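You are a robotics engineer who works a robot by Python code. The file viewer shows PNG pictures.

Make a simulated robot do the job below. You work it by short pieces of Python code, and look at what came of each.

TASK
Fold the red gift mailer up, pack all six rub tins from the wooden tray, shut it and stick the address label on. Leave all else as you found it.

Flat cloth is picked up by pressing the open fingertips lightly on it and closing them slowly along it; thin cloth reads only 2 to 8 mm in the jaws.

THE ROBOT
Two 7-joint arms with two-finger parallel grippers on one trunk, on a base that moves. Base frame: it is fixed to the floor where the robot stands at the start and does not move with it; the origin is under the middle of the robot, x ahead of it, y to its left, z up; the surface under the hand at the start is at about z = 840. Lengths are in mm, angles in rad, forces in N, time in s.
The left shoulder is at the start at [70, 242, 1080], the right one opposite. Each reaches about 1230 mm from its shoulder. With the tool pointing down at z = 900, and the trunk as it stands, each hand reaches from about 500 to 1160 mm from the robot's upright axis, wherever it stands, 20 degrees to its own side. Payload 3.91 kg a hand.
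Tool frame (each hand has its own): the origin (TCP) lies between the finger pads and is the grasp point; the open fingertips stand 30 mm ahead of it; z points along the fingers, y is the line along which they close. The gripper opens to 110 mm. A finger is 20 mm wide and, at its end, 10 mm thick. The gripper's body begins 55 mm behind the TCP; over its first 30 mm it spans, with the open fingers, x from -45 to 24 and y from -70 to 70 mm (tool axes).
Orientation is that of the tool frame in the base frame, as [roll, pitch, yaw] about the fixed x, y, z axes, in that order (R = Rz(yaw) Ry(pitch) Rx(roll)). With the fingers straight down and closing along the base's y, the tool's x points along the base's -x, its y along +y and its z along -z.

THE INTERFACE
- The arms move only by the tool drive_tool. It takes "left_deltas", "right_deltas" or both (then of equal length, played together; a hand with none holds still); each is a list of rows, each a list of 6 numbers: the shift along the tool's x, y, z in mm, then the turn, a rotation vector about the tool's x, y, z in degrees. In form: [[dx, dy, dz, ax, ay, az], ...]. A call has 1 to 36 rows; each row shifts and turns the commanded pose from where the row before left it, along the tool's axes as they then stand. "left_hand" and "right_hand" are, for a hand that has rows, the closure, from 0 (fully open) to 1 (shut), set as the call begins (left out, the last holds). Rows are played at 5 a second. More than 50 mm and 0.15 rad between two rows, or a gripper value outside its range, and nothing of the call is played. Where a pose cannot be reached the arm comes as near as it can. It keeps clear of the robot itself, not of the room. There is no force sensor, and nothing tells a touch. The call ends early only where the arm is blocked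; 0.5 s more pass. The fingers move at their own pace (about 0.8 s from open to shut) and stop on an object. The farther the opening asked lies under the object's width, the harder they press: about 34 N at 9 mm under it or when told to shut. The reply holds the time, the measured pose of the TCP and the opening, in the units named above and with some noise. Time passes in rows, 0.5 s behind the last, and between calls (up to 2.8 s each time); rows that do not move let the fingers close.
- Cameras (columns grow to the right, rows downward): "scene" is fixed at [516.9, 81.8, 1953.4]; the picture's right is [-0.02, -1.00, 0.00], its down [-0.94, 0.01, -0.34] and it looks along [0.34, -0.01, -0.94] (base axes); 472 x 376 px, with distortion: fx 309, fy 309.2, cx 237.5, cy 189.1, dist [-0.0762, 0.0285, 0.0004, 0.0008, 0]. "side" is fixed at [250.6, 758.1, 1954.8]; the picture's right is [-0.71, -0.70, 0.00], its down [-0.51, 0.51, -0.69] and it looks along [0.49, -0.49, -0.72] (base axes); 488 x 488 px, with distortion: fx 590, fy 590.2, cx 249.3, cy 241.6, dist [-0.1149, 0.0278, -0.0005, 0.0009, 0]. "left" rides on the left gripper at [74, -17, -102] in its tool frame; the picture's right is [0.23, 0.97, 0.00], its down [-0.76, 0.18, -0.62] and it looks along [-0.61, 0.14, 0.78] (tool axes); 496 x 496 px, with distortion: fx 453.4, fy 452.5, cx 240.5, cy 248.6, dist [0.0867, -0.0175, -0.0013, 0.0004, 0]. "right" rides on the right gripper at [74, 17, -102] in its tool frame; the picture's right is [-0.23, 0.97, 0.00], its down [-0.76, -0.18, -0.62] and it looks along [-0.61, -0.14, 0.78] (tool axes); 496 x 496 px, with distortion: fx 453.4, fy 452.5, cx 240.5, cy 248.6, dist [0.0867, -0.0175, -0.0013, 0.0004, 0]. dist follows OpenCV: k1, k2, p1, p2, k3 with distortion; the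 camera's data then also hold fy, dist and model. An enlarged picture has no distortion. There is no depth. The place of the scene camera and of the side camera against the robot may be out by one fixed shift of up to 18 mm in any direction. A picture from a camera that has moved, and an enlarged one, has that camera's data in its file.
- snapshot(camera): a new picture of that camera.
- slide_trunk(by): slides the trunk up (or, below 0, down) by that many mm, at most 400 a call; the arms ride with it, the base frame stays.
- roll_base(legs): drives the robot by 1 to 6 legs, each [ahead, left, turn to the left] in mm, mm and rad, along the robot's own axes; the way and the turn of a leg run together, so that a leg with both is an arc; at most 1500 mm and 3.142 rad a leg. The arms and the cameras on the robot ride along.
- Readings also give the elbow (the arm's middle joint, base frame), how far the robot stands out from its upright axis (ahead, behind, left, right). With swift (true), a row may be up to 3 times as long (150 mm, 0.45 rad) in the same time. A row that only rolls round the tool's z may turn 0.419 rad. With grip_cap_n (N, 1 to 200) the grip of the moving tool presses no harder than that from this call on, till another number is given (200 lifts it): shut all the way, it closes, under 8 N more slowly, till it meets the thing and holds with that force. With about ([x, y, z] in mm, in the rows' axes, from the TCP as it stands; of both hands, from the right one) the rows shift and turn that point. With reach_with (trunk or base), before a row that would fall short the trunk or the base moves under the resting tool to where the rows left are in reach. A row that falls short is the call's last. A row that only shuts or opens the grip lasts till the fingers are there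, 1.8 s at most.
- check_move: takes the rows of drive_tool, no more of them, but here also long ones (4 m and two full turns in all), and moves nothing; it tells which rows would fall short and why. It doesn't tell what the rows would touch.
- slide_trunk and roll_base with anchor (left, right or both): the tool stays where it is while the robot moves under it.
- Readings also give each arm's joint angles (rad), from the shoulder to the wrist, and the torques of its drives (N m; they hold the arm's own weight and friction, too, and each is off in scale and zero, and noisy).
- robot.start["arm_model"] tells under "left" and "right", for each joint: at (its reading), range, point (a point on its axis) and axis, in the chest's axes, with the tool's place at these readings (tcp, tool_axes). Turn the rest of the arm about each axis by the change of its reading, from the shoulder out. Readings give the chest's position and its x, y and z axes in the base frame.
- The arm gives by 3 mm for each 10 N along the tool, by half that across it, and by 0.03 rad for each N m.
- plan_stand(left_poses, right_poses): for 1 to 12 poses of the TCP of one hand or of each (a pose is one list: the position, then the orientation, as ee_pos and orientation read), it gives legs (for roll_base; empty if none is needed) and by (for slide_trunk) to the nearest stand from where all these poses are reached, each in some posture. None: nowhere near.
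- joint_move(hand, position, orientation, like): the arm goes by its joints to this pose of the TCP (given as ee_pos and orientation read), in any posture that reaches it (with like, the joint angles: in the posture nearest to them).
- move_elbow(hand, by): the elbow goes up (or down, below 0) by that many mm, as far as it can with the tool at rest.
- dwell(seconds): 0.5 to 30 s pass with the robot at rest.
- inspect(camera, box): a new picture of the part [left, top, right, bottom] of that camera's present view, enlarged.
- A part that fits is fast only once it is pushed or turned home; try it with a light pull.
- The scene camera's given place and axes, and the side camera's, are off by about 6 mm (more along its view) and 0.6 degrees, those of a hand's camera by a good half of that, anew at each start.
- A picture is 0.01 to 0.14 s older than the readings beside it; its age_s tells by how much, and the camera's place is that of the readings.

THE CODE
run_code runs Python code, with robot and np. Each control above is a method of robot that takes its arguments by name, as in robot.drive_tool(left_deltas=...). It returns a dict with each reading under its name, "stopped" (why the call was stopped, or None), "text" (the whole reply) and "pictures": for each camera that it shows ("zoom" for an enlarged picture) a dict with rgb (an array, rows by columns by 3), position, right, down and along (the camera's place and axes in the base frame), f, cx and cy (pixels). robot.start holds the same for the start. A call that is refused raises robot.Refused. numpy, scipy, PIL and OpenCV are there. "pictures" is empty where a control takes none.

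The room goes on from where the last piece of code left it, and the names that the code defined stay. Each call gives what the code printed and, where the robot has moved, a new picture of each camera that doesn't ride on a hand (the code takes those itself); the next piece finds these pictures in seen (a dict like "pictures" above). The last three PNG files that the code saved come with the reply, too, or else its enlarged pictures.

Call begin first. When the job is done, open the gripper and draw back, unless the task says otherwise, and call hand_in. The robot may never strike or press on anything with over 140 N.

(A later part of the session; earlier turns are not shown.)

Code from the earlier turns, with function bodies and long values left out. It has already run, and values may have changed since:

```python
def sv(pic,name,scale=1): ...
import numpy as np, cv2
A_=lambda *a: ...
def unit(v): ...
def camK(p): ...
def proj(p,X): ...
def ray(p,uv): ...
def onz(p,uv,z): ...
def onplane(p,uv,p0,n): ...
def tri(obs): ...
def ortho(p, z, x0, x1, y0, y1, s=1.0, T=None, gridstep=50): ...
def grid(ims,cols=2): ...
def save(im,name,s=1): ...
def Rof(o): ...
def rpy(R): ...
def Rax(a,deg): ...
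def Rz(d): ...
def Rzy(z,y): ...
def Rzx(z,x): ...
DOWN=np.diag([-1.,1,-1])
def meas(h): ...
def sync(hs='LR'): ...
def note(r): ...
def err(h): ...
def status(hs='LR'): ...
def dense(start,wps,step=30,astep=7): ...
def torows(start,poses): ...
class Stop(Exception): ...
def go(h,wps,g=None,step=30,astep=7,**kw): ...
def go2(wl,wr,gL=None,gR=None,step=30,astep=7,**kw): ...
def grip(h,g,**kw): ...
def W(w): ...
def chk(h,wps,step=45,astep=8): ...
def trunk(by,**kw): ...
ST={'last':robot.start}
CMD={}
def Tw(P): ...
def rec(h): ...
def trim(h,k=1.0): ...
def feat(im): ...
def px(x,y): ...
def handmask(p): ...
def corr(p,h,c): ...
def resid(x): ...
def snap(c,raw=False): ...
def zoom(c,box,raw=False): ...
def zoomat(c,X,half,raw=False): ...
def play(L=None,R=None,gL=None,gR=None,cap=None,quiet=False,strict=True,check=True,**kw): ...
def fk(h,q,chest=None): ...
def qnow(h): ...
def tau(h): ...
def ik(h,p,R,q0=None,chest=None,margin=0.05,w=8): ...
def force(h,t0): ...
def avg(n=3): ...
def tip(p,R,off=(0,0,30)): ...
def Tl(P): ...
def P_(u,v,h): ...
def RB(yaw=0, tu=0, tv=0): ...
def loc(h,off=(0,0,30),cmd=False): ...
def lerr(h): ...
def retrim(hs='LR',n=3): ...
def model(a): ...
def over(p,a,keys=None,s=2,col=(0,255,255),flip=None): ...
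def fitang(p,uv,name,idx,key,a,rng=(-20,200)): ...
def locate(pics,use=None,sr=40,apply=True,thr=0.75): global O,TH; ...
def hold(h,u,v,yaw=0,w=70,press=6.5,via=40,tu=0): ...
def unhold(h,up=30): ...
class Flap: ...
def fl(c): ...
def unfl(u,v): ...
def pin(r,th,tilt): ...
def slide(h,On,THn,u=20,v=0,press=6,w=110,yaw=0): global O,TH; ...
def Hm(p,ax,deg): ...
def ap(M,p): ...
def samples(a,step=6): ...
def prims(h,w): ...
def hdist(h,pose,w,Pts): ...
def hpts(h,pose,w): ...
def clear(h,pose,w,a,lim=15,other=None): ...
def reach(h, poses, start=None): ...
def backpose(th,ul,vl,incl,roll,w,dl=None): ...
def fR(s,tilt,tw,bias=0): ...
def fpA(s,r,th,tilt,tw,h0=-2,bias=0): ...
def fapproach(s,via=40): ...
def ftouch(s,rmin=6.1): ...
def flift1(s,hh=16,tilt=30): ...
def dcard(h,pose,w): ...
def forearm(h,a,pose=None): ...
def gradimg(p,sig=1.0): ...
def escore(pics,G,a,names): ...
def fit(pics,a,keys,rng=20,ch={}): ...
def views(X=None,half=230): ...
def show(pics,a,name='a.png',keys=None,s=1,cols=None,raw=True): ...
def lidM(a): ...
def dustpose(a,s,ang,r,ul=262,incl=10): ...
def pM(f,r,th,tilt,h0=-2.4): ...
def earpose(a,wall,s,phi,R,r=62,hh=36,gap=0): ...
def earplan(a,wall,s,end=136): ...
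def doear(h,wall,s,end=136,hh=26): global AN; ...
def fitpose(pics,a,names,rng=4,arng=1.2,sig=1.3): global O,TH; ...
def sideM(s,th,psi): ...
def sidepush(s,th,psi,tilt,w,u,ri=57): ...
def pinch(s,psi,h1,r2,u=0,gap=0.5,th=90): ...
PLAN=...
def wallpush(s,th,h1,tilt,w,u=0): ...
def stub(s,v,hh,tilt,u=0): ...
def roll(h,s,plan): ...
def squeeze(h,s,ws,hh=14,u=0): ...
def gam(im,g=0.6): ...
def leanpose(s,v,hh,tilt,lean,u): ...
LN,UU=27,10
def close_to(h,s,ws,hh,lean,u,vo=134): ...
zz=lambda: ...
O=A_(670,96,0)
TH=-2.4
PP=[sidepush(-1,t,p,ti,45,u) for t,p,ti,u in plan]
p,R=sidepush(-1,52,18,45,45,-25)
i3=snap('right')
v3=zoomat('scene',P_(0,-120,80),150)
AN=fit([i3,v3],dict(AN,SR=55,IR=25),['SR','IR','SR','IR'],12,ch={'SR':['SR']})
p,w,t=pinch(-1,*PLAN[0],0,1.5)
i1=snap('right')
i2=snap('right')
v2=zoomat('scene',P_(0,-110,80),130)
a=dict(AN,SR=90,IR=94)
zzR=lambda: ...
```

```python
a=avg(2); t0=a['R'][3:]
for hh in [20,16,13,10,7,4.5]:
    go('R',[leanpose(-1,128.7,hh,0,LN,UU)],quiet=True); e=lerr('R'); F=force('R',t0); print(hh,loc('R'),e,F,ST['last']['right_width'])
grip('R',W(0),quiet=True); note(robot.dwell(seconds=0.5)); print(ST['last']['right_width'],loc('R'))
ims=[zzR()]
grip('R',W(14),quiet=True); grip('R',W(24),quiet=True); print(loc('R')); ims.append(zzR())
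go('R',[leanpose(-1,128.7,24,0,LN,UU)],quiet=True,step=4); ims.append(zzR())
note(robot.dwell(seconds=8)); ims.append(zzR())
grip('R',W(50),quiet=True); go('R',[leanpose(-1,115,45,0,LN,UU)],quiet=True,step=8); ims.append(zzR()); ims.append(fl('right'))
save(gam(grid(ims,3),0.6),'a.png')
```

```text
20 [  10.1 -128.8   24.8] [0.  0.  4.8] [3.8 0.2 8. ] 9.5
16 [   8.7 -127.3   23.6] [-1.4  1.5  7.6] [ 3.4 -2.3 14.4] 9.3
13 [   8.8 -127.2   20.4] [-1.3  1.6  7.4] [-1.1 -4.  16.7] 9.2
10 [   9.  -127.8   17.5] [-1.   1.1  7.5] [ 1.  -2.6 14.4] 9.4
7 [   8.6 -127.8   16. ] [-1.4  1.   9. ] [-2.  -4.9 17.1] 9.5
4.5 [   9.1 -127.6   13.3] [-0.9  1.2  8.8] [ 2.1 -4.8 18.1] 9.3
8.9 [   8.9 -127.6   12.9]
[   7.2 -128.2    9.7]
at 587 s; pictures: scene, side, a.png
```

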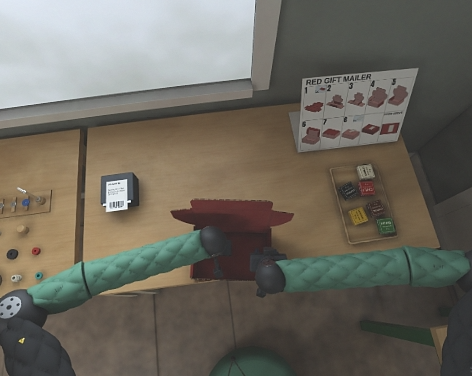

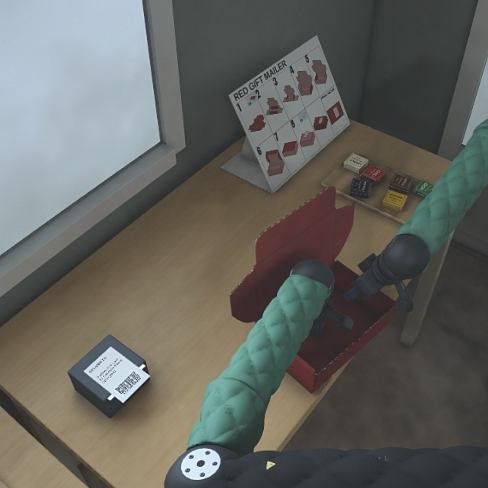

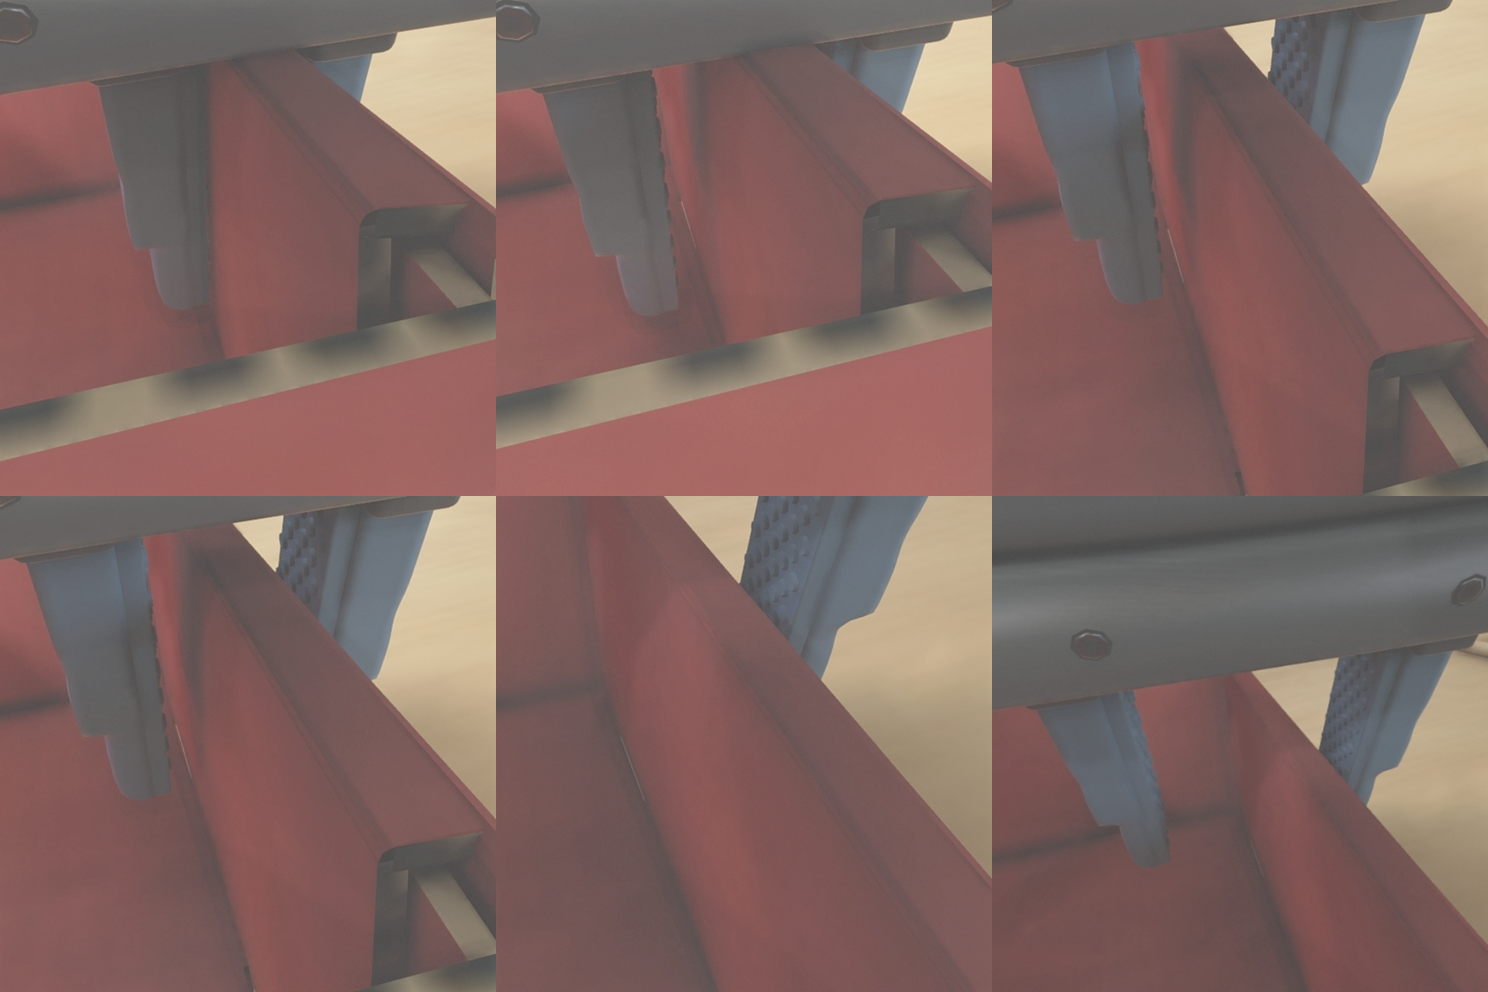

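```python
AN.update(SR=90,IR=180,B=87,F=85)
unhold('L',110)
go2([tip(P_(-30,330,170),RB())],[leanpose(-1,115,115,0,15,UU)],quiet=True)
go('R',[tip(P_(-60,-80,130),RB(-50)),tip(P_(-89,-32,110),RB(-90))],g=W(36),quiet=True); retrim('R',2)
go('R',[tip(P_(-88,-32,42),RB(-90))],step=12,quiet=True); i0=snap('right')
grip('R',W(12),quiet=True); grip('R',1,quiet=True); print(ST['last']['right_width'])
P=[]; TH0,O0=TH,O.copy(); pl=Tl(CMD['R'][0]); Rl_=Rz(-TH)@CMD['R'][1]
for k in np.linspace(0,1,20)[1:]:
    TH=TH0+(5-TH0)*k; O=O0+k*A_(85,-16,0); P.append((Tw(pl),Rz(TH)@Rl_))
play(R=P)
grip('R',W(30),quiet=True)
go('R',[(CMD['R'][0]+A_(0,0,80),None,15),tip(P_(-90,-200,170),RB(-45)),(A_(600,-480,1080),DOWN)],quiet=True)
vs=views(P_(0,0,50),200)
fitpose(vs,AN,['floor','F','SL','SR','B'],rng=5)
AN=fit(vs,AN,['B','lid','F','B','lid'],6,ch={'B':['B'],'F':['F']})
show(vs,AN,s=1.5)
```

```text
trim {'R': array([ 0.5, -1.2, -1.7])}
2.4
R t=604 p [670.1  42.3 914.1] err [-0.   1.8 -0.5] [-0.4 -0.1 -0.4] w 2.4 q [1.43, 0.45, -1.74, 1.88, -1.77, 1.4, -0.19] elb [ 568. -440. 1204.]
pose shift -4.6 -1.2 -0.35 O [750.5  78.4   0. ] TH 4.65
{'B': 86.0, 'lid': -1.0, 'DR': 0, 'FL': 88.0, 'DL': 1, 'T': 3.0, 'BL': 91.0, 'BR': 86.0, 'F': 89.0, 'FR': 88.0, 'SL': 90, 'IL': 180, 'SR': 90, 'IR': 180}
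at 612 s; pictures: scene, side, a.png
```

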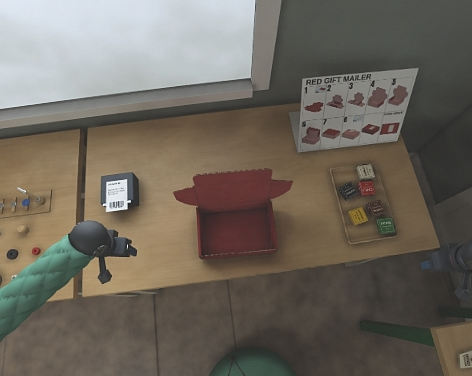

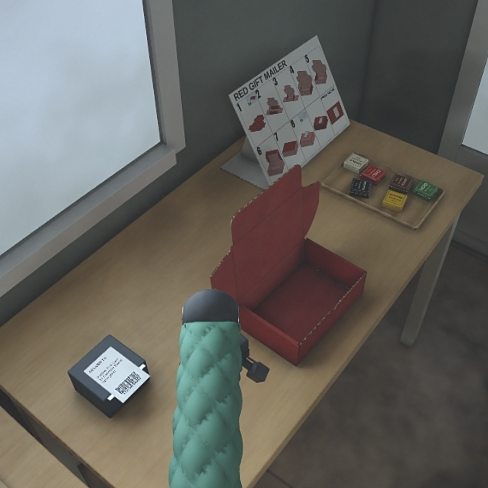

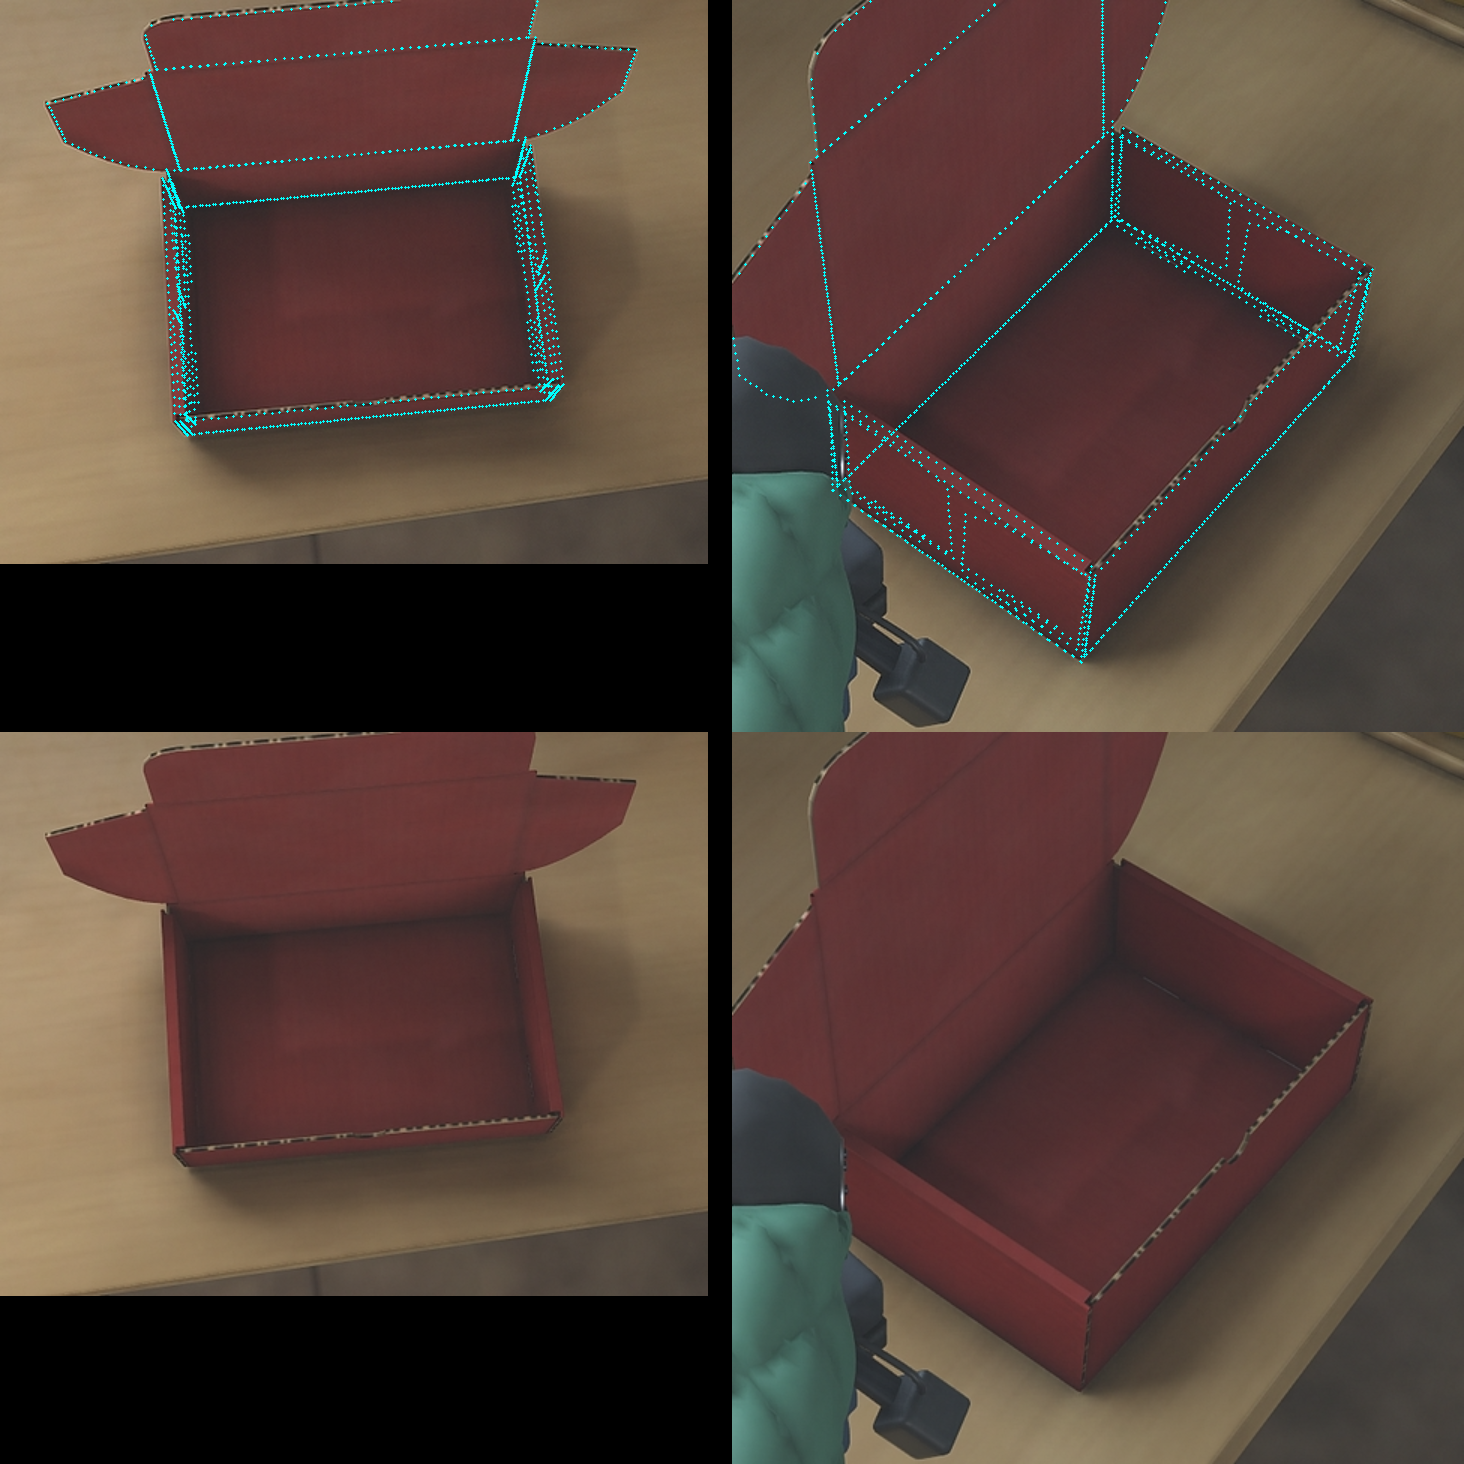

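```python
tA=zoom('scene',[322,158,404,248]); tB=zoom('side',[335,140,450,235])
go('R',[(A_(760,-400,1120),Rz(5)@Rax([0,1,0],12)@DOWN)],g=0,quiet=True); tC=snap('right')
go('R',[(A_(690,-420,1060),Rz(5)@Rax([0,1,0],8)@DOWN)],quiet=True); tD=snap('right')
save(grid([ortho(p,872,700,1040,-540,-280,2,gridstep=20) for p in (tA,tB,tC)],3),'a.png')
save(grid([tC['rgb'][::-1,::-1],tD['rgb'][::-1,::-1],tB['rgb']],3),'b.png')
```

```text
at 615 s; pictures: scene, side, a.png, b.png
```

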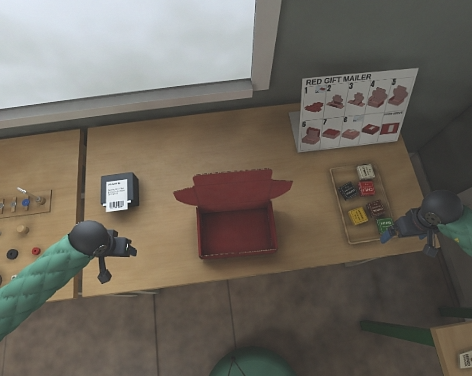

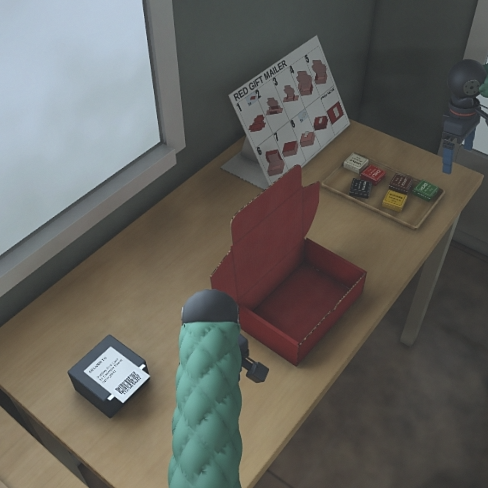

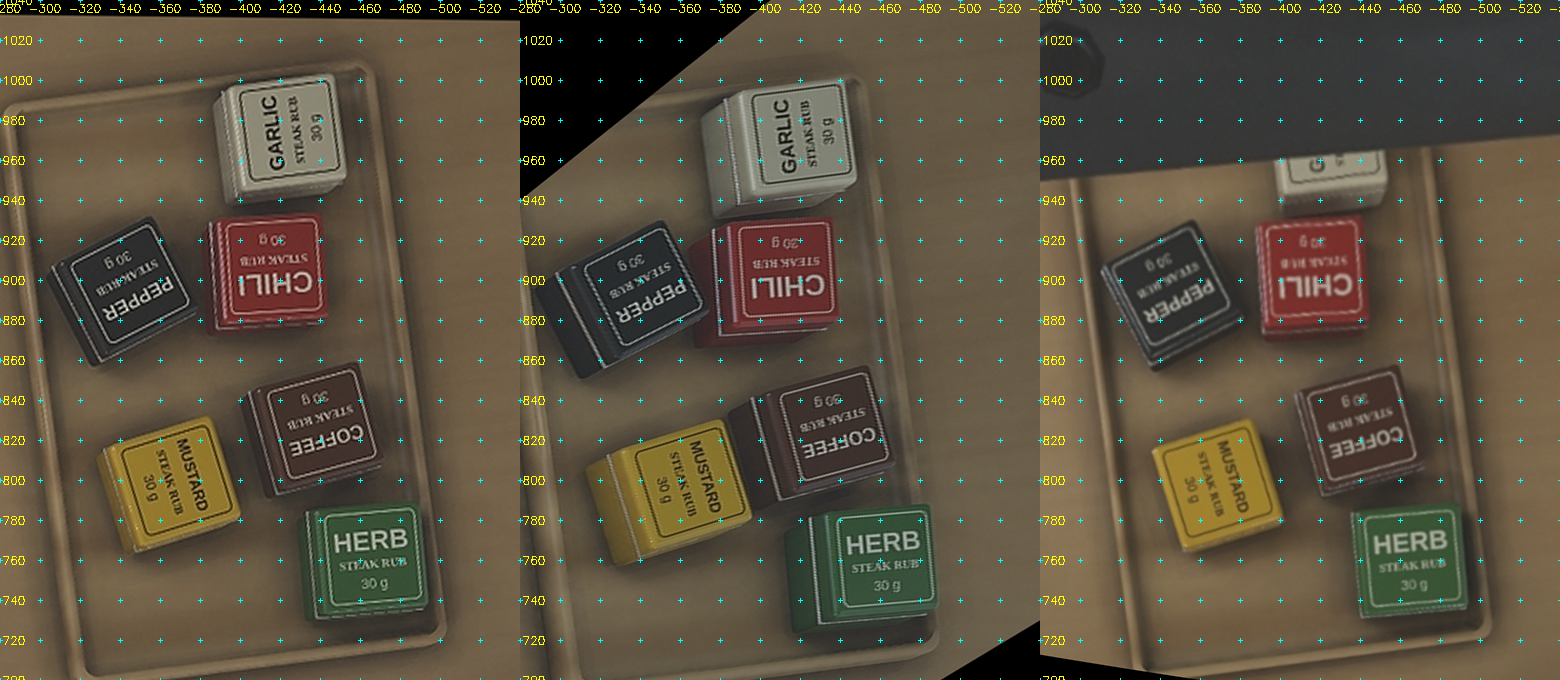

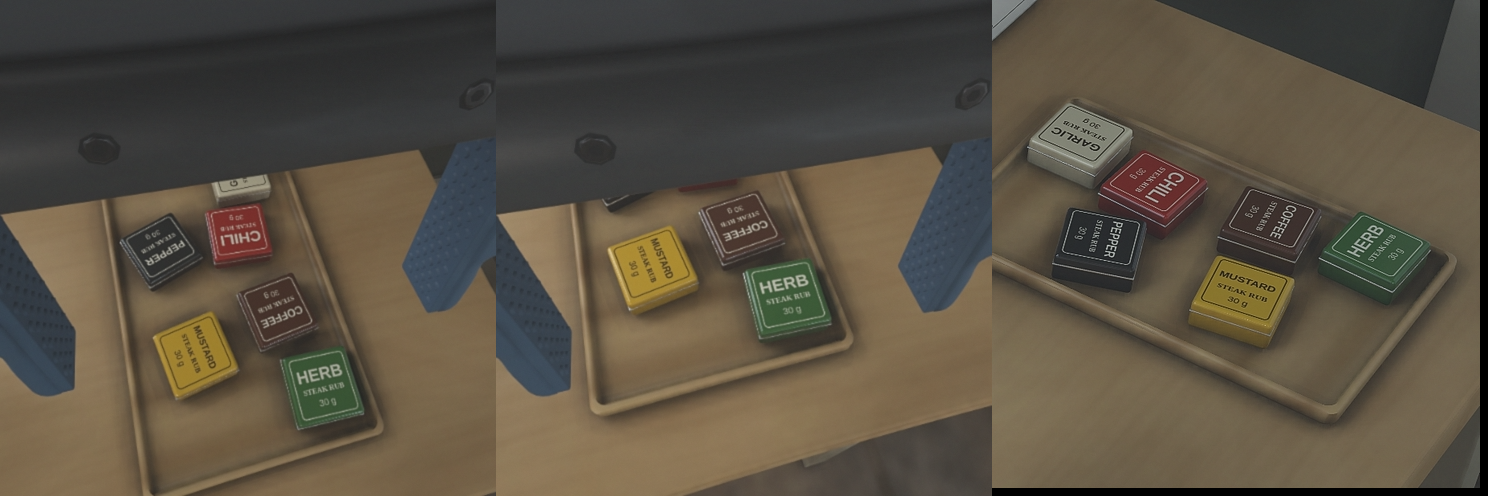

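```python
go('R',[(A_(900,-380,1060),Rz(5)@Rax([0,1,0],8)@DOWN)],quiet=True); tE=snap('right')
un=lambda u,v:A_(495-u,495-v)
print('rim FR',tri([(tC,un(380,432)),(tD,un(848-496,344)),(tB,(1451-992,257))]))
print('rim FL',tri([(tD,un(596-496,411)),(tB,(1331-992,411))]))
print('mustard corner',tri([(tC,un(153,337)),(tD,un(608-496,244)),(tB,(1191-992,298))]))
TINS={'mustard':[799.5,-369,15],'herb':[761.5,-466.5,4],'coffee':[828,-440.5,12.5],'chili':[907.5,-416.5,1.5],'pepper':[897.5,-345,27],'garlic':[977,-426,7]}
def sq(t,z,a=27): return np.array([A_(t[0],t[1],z)+Rz(t[2])@A_(i*a,j*a,0) for i,j in [(1,1),(1,-1),(-1,-1),(-1,1)]])
ims=[]
for p in (tC,tD,tE):
    im=ortho(p,868,700,1040,-540,-280,2,gridstep=20)
    for t in TINS.values(): cv2.polylines(im,[np.array([[(-280-q[1])*2,(1040-q[0])*2] for q in sq(t,868)]).round().astype(np.int32)],True,(0,255,255),1)
    ims.append(im)
save(grid(ims,3),'a.png'); save(grid([ortho(p,855,700,1040,-540,-280,2,gridstep=20) for p in (tA,tD,tE)],3),'b.png')
```

```text
rim FR (array([ 724.3, -506.1,  855.9]), [2.1, 0.1, 2.1])
rim FL (array([ 702.9, -327.4,  853.4]), [0.3, 0.3])
mustard corner (array([ 818.2, -336. ,  870.7]), [3.1, 2.4, 1.2])
at 618 s; pictures: scene, side, a.png, b.png
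```

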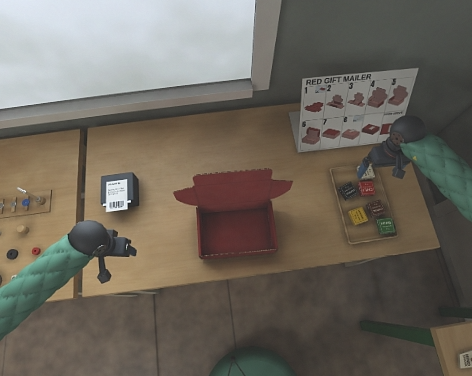

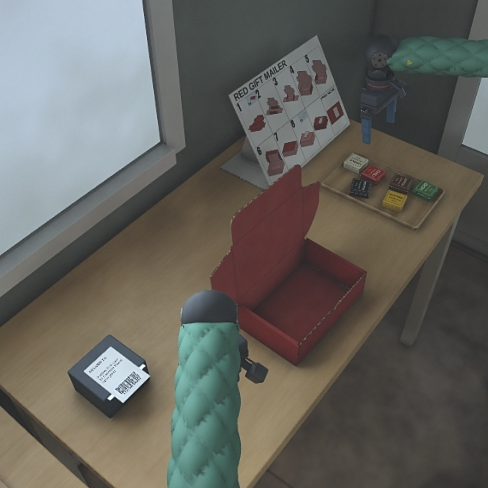

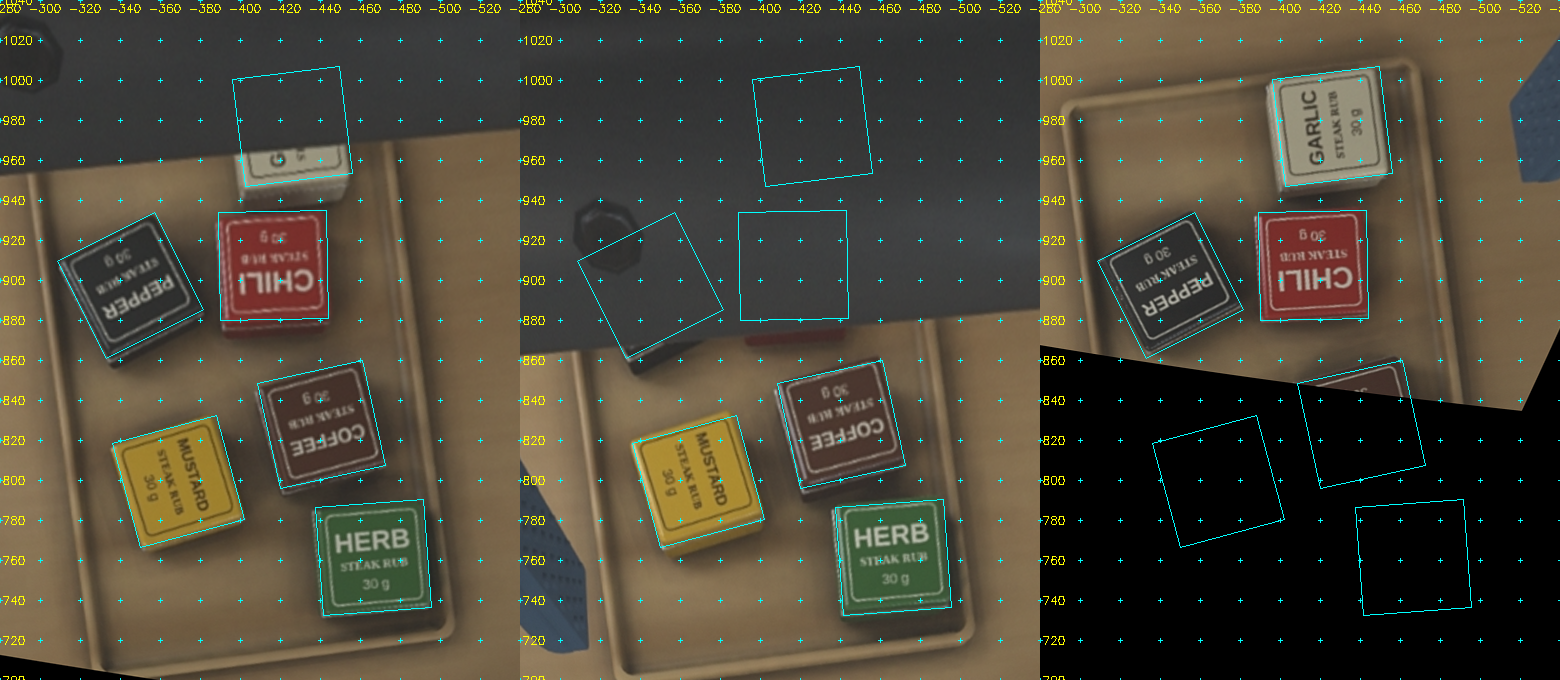

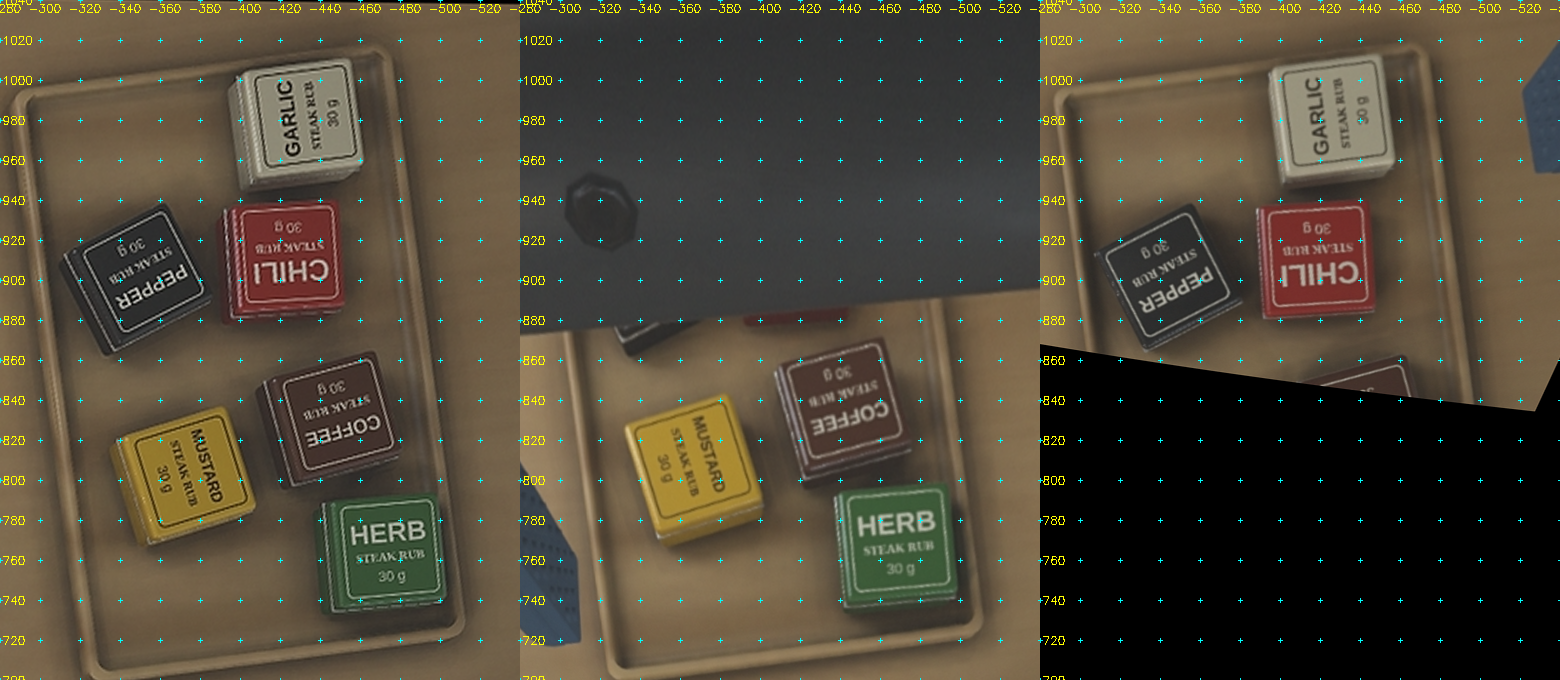

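```python
def pick(name,mode,ztip=850,w=68):
    t=TINS[name]; R=Rz(t[2]-(90 if mode=='x' else 0))@DOWN
    go('R',[tip(A_(t[0],t[1],935),R),tip(A_(t[0],t[1],885),R)],g=W(w),quiet=True); retrim('R',2)
    go('R',[tip(A_(t[0],t[1],885),R)],quiet=True); im=fl('right')
    go('R',[tip(A_(t[0],t[1],ztip),R)],step=8,quiet=True); e=err('R')[0]; print('down err',e)
    if e[2]>3: raise Stop('blocked')
    grip('R',1,cap=15,quiet=True); note(robot.dwell(seconds=0.5)); print('width',ST['last']['right_width'])
    return im
def raise_(z=960): go('R',[(A_(CMD['R'][0][0],CMD['R'][0][1],z+30),None,15)],quiet=True); print('lifted width',ST['last']['right_width'])
def place(u,v,h0=5):
    R=RB()
    go('R',[tip(P_(-20,-260,120),R),tip(P_(-20,v,120),R),tip(P_(u,v,45),R)+(15,)],quiet=True); retrim('R',2)
    go('R',[tip(P_(u,v,h0+3),R)],step=8,quiet=True)
    for hh in [h0+1,h0-0.5,h0-2,h0-3.5]:
        go('R',[tip(P_(u,v,hh),R)],quiet=True); e=lerr('R'); print('h %.1f meas %.1f'%(hh,loc('R')[2]),end='; ')
        if e[2]>1.6: break
    grip('R',W(60),quiet=True); im=fl('right')
    go('R',[tip(P_(u,v,40),R)+(10,),tip(P_(-20,v,120),R)],quiet=True); print(); return im
go('R',[(A_(830,-380,1020),Rz(-40)@DOWN)],quiet=True)
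i0=pick('mustard','x'); raise_(); i1=fl('right')
save(grid([i0,i1,zoomat('side',meas('R')[0],90)['rgb']],3),'a.png')
```

```text
trim {'R': array([-2.2,  0.5,  4.5])}
down err [ 1.2 -0.2 -0.7]
width 53.5
lifted width 53.5
at 629 s; pictures: scene, side, a.png
```

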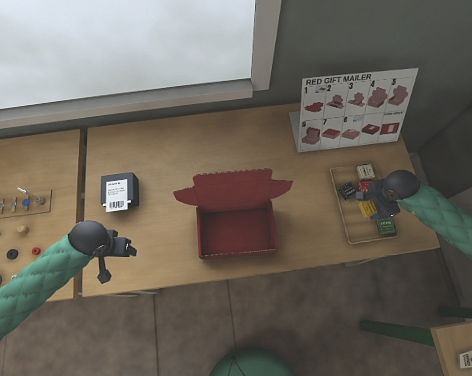

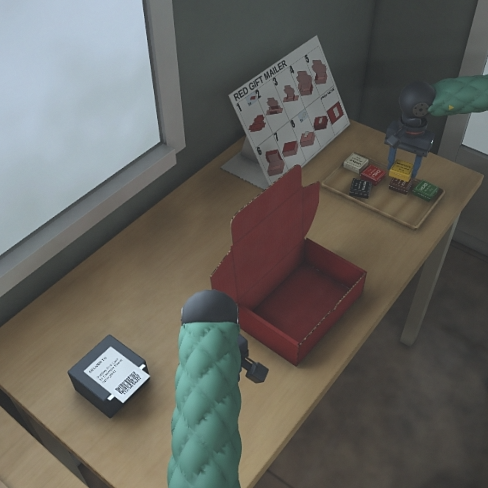

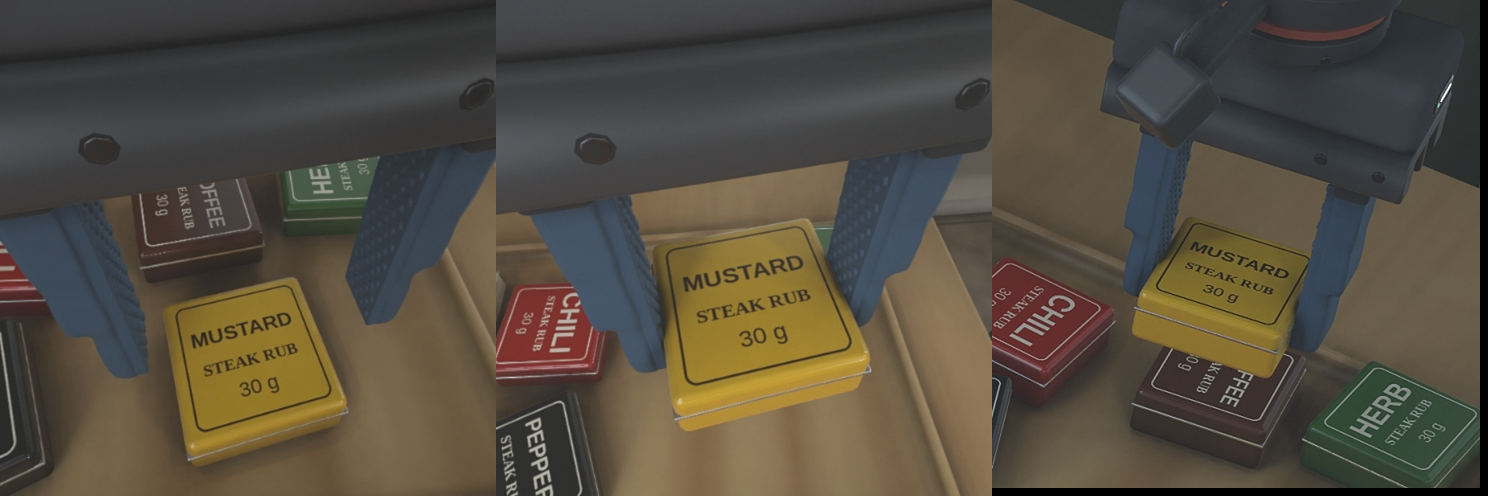

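```python
i0=place(33,72,6)
vs=views(P_(0,0,30),170)
save(grid([i0,over(snap('right'),AN,None,1,flip=1),over(vs[1],AN,None,1)],3),'a.png')
```

```text
trim {'R': array([ 0.5,  2.1, -2.7])}
h 7.0 meas 7.1; h 5.5 meas 5.9; h 4.0 meas 5.3; h 2.5 meas 4.1;
at 643 s; pictures: scene, side, a.png
```

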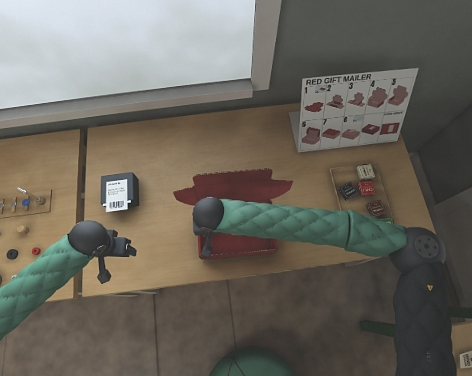

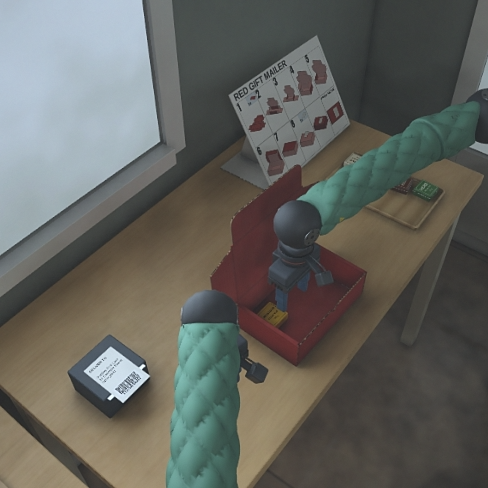

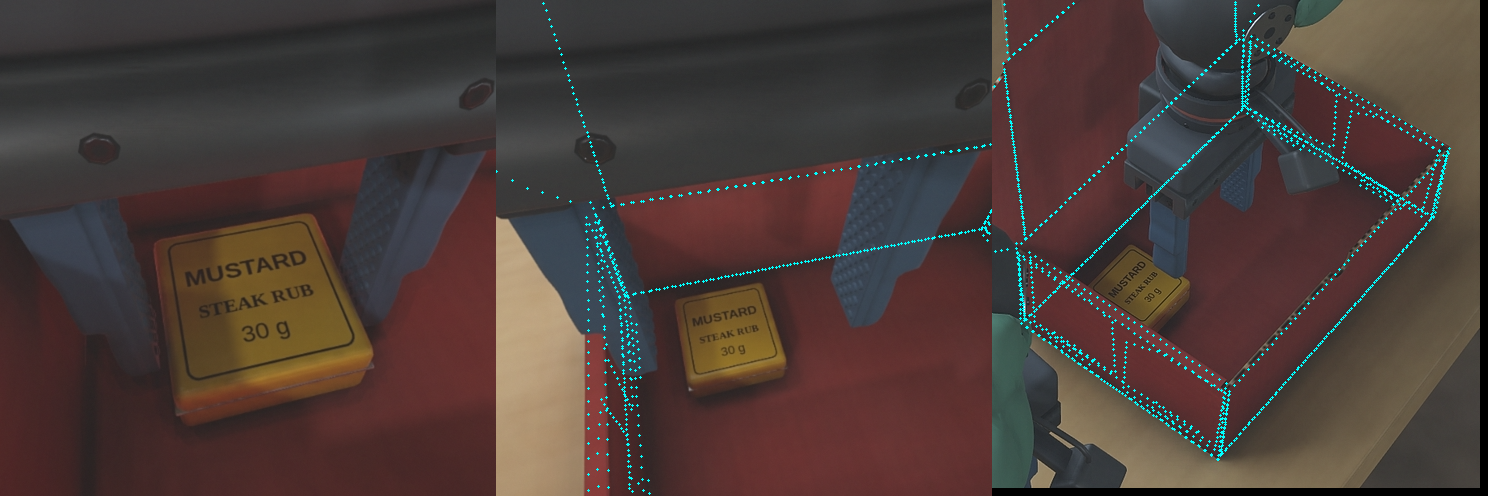

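```python
def back_(): go('R',[tip(P_(-20,-260,120),RB())],quiet=True)
ims=[]
for name,mode,u,v in [('coffee','y',33,0),('pepper','x',33,-72)]:
    back_(); ims.append(pick(name,mode,w=66)); raise_(); ims.append(fl('right'))
    assert 50<ST['last']['right_width']<57
    ims.append(place(u,v,5))
save(grid(ims,3),'a.png')
```

```text
trim {'R': array([ 0.4, -3.2,  1.2])}
down err [-0.6  0.2  0.9]
width 53.2
lifted width 53.2
trim {'R': array([-0.4,  2.1, -1.1])}
h 6.0 meas 7.3; h 4.5 meas 5.0; h 3.0 meas 4.9; 
trim {'R': array([-0.1,  0.1,  0.5])}
down err [-0.2 -0.8  1.5]
width 53.2
lifted width 53.2
trim {'R': array([1. , 0.1, 0.2])}
h 6.0 meas 5.4; h 4.5 meas 5.3; h 3.0 meas 5.2;
at 692 s; pictures: scene, side, a.png
```

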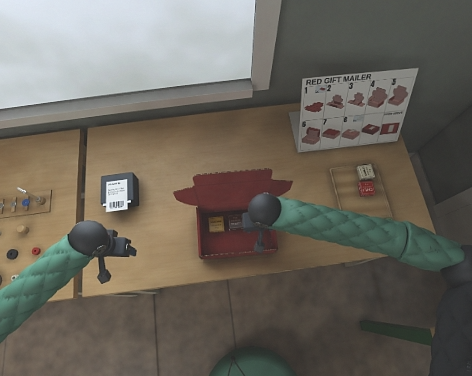

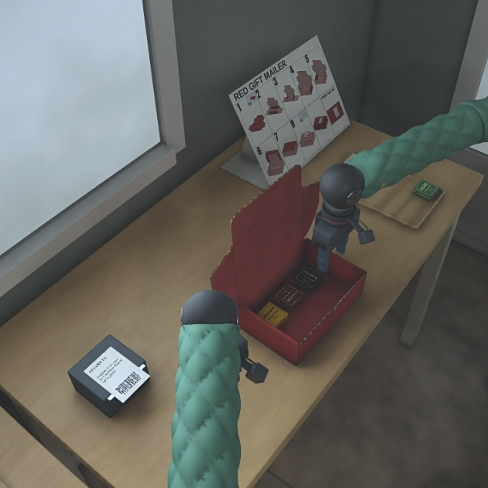

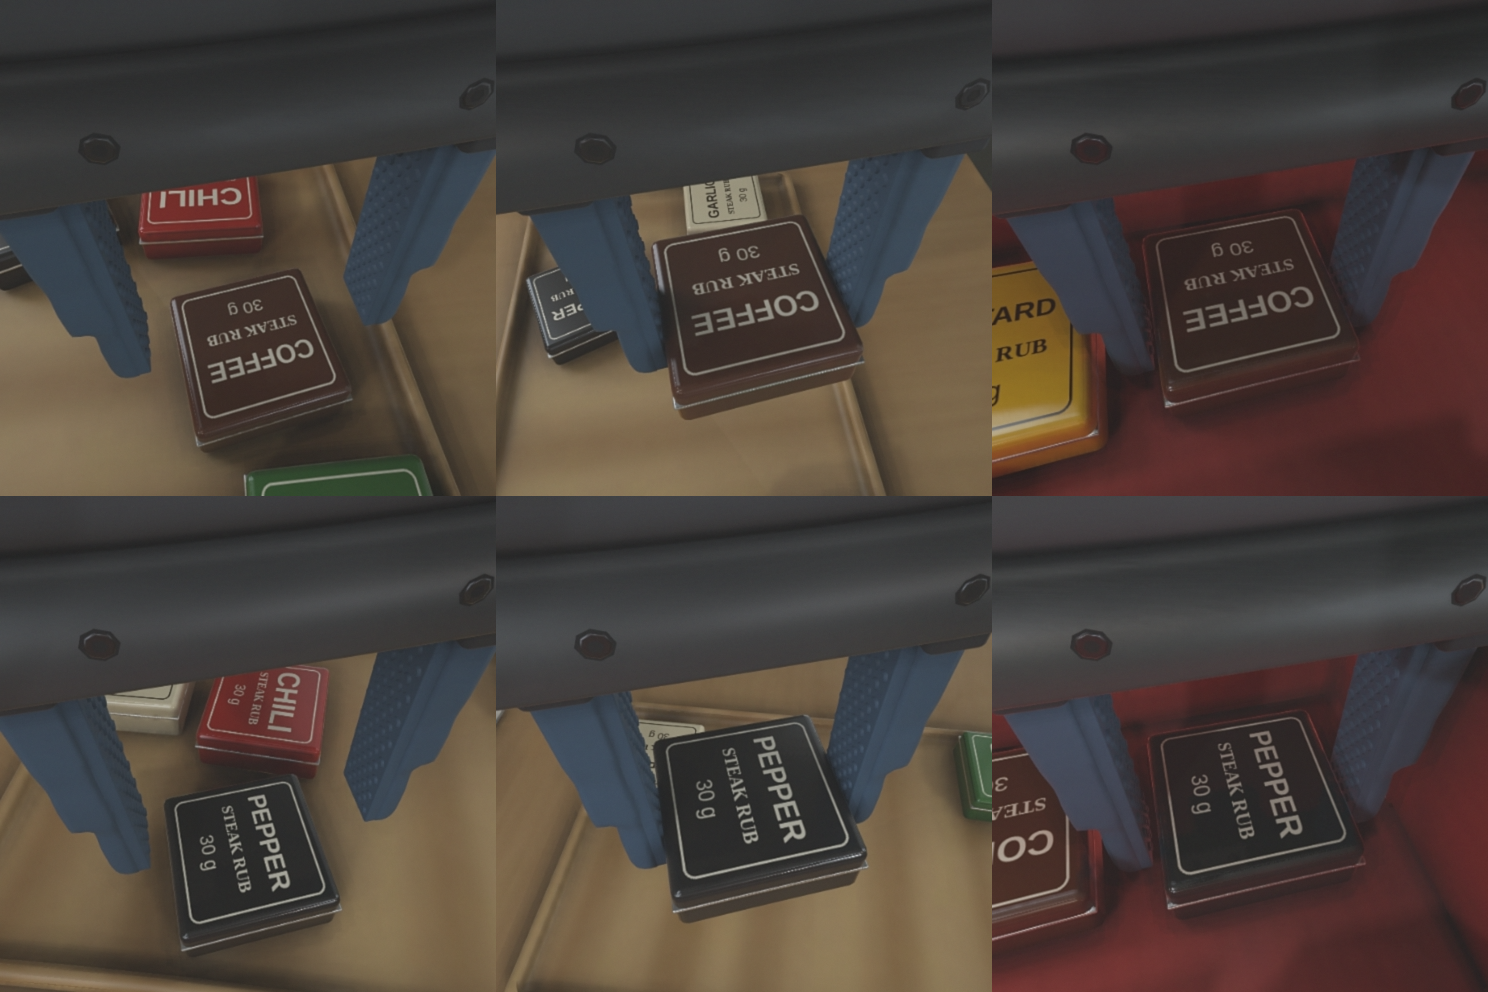

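```python
ims=[]
back_(); ims.append(pick('chili','y',w=66)); raise_(); ims.append(fl('right')); assert 50<ST['last']['right_width']<57
ims.append(place(-27,72,5))
def regrasp(d):
    p,R=CMD['R']; go('R',[(p+A_(0,0,1.5),R),(p+A_(d[0],d[1],1.5),R),(p+A_(d[0],d[1],-0.5),R)],step=5,quiet=True)
    grip('R',W(66),quiet=True); go('R',[(A_(p[0]+d[0],p[1]+d[1],880),R)],step=5,quiet=True); print('down',err('R')[0])
    grip('R',1,cap=15,quiet=True); note(robot.dwell(seconds=0.5)); print('width',ST['last']['right_width'])
back_(); ims.append(pick('herb','x',ztip=858.5,w=64)); regrasp((20,20)); raise_(); ims.append(fl('right')); assert 50<ST['last']['right_width']<57
save(grid(ims,3),'a.png')
```

```text
trim {'R': array([-0.3, -2. ,  1.2])}
down err [-0.1  2.6 -0.6]
width 53.2
lifted width 53.2
trim {'R': array([ 0.4,  1.4, -3.4])}
h 6.0 meas 7.2; h 4.5 meas 6.0; h 3.0 meas 3.5; h 1.5 meas 3.0; 
trim {'R': array([-1.8,  1.1,  3.9])}
down err [ 2.4 -2.2  1.6]
width 53.2
down [ 1.5 -1.4 -1. ]
width 53.1
lifted width 53.1
at 736 s; pictures: scene, side, a.png
```

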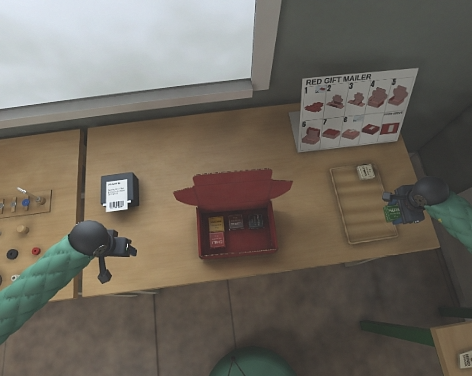

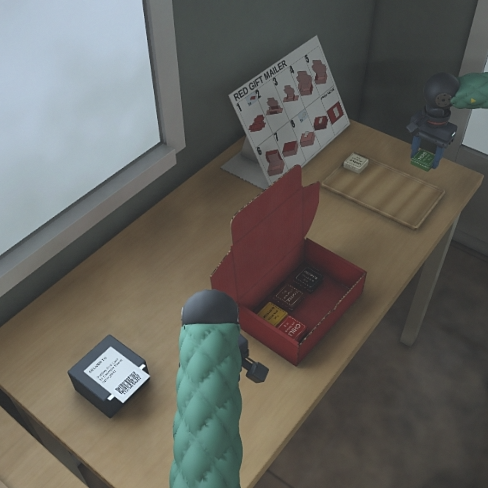

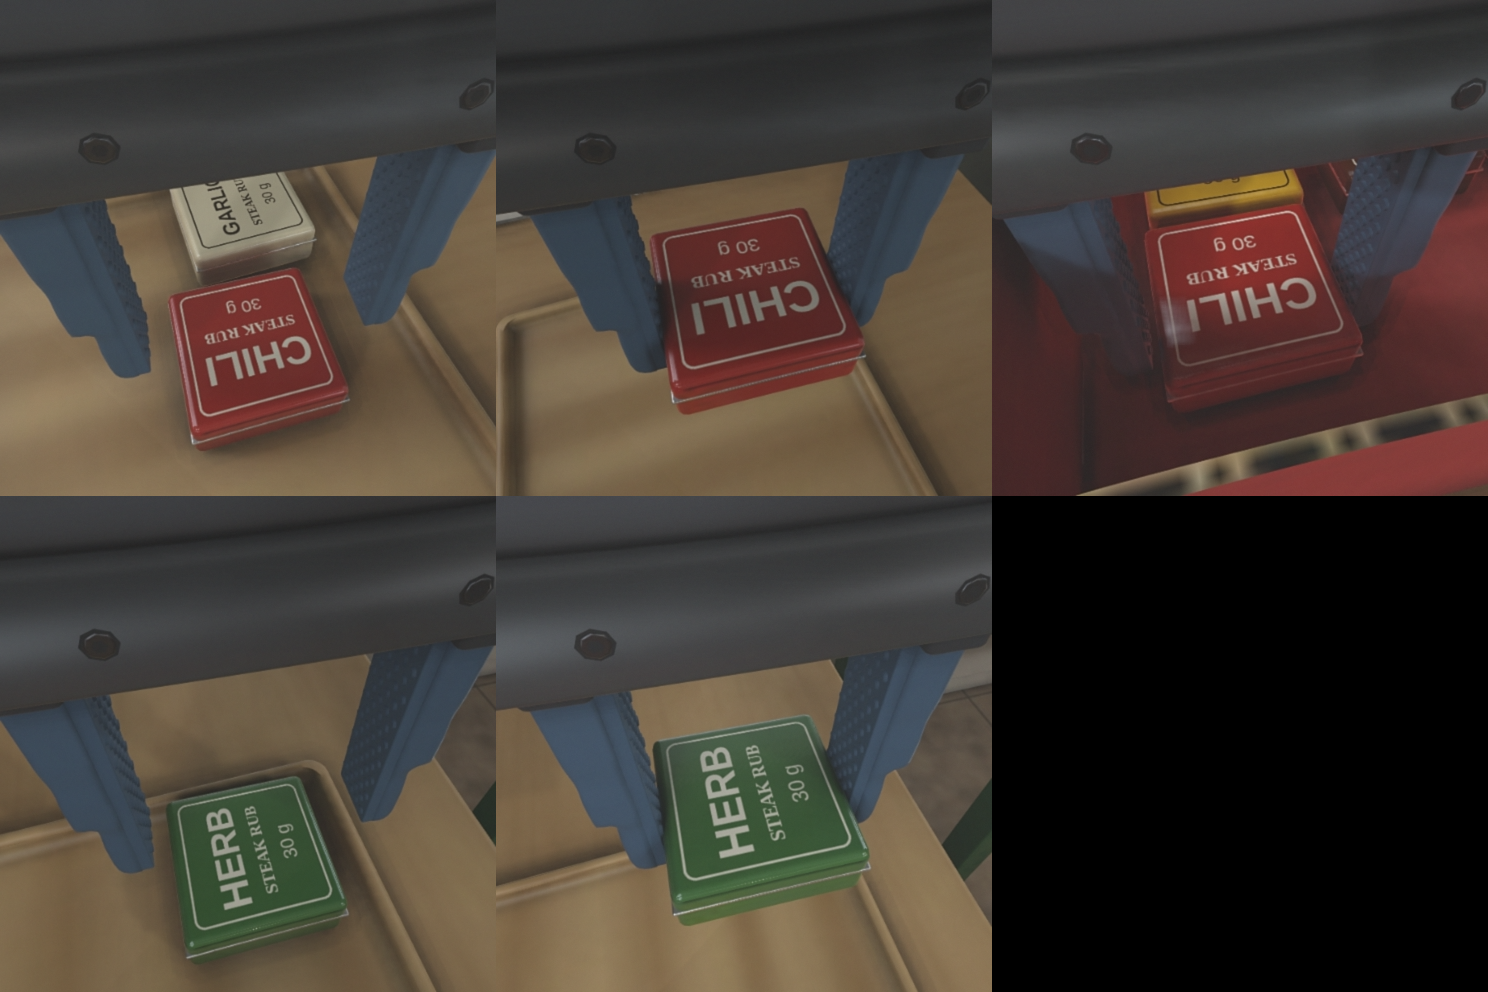

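```python
ims=[place(-27,0,4.5)]
back_(); ims.append(pick('garlic','y',ztip=858.5,w=64)); regrasp((-25,20)); raise_(); ims.append(fl('right')); assert 50<ST['last']['right_width']<57
ims.append(place(-27,-72,4.5))
go('R',[tip(P_(-40,-400,170),RB())],quiet=True,cap=200)
vs=views(P_(0,0,50),200)
fitpose(vs,AN,['floor','F','SL','SR','B'],rng=3)
save(grid(ims+[v['rgb'] for v in vs],3),'a.png')
```

```text
trim {'R': array([ 1.5, -1.3, -2.9])}
h 5.5 meas 5.9; h 4.0 meas 5.0; h 2.5 meas 4.6; 
trim {'R': array([-0.3,  0.3,  2.8])}
down err [ 0.3 -0.7 -1.1]
width 53.3
down [-1.7 -1.6 -1.4]
width 53.1
lifted width 53.1
trim {'R': array([-1.3, -0.9, -3.9])}
h 5.5 meas 7.3; 
pose shift -0.1 -0.1 -0.20 O [750.4  78.2   0. ] TH 4.45
at 783 s; pictures: scene, side, a.png
```

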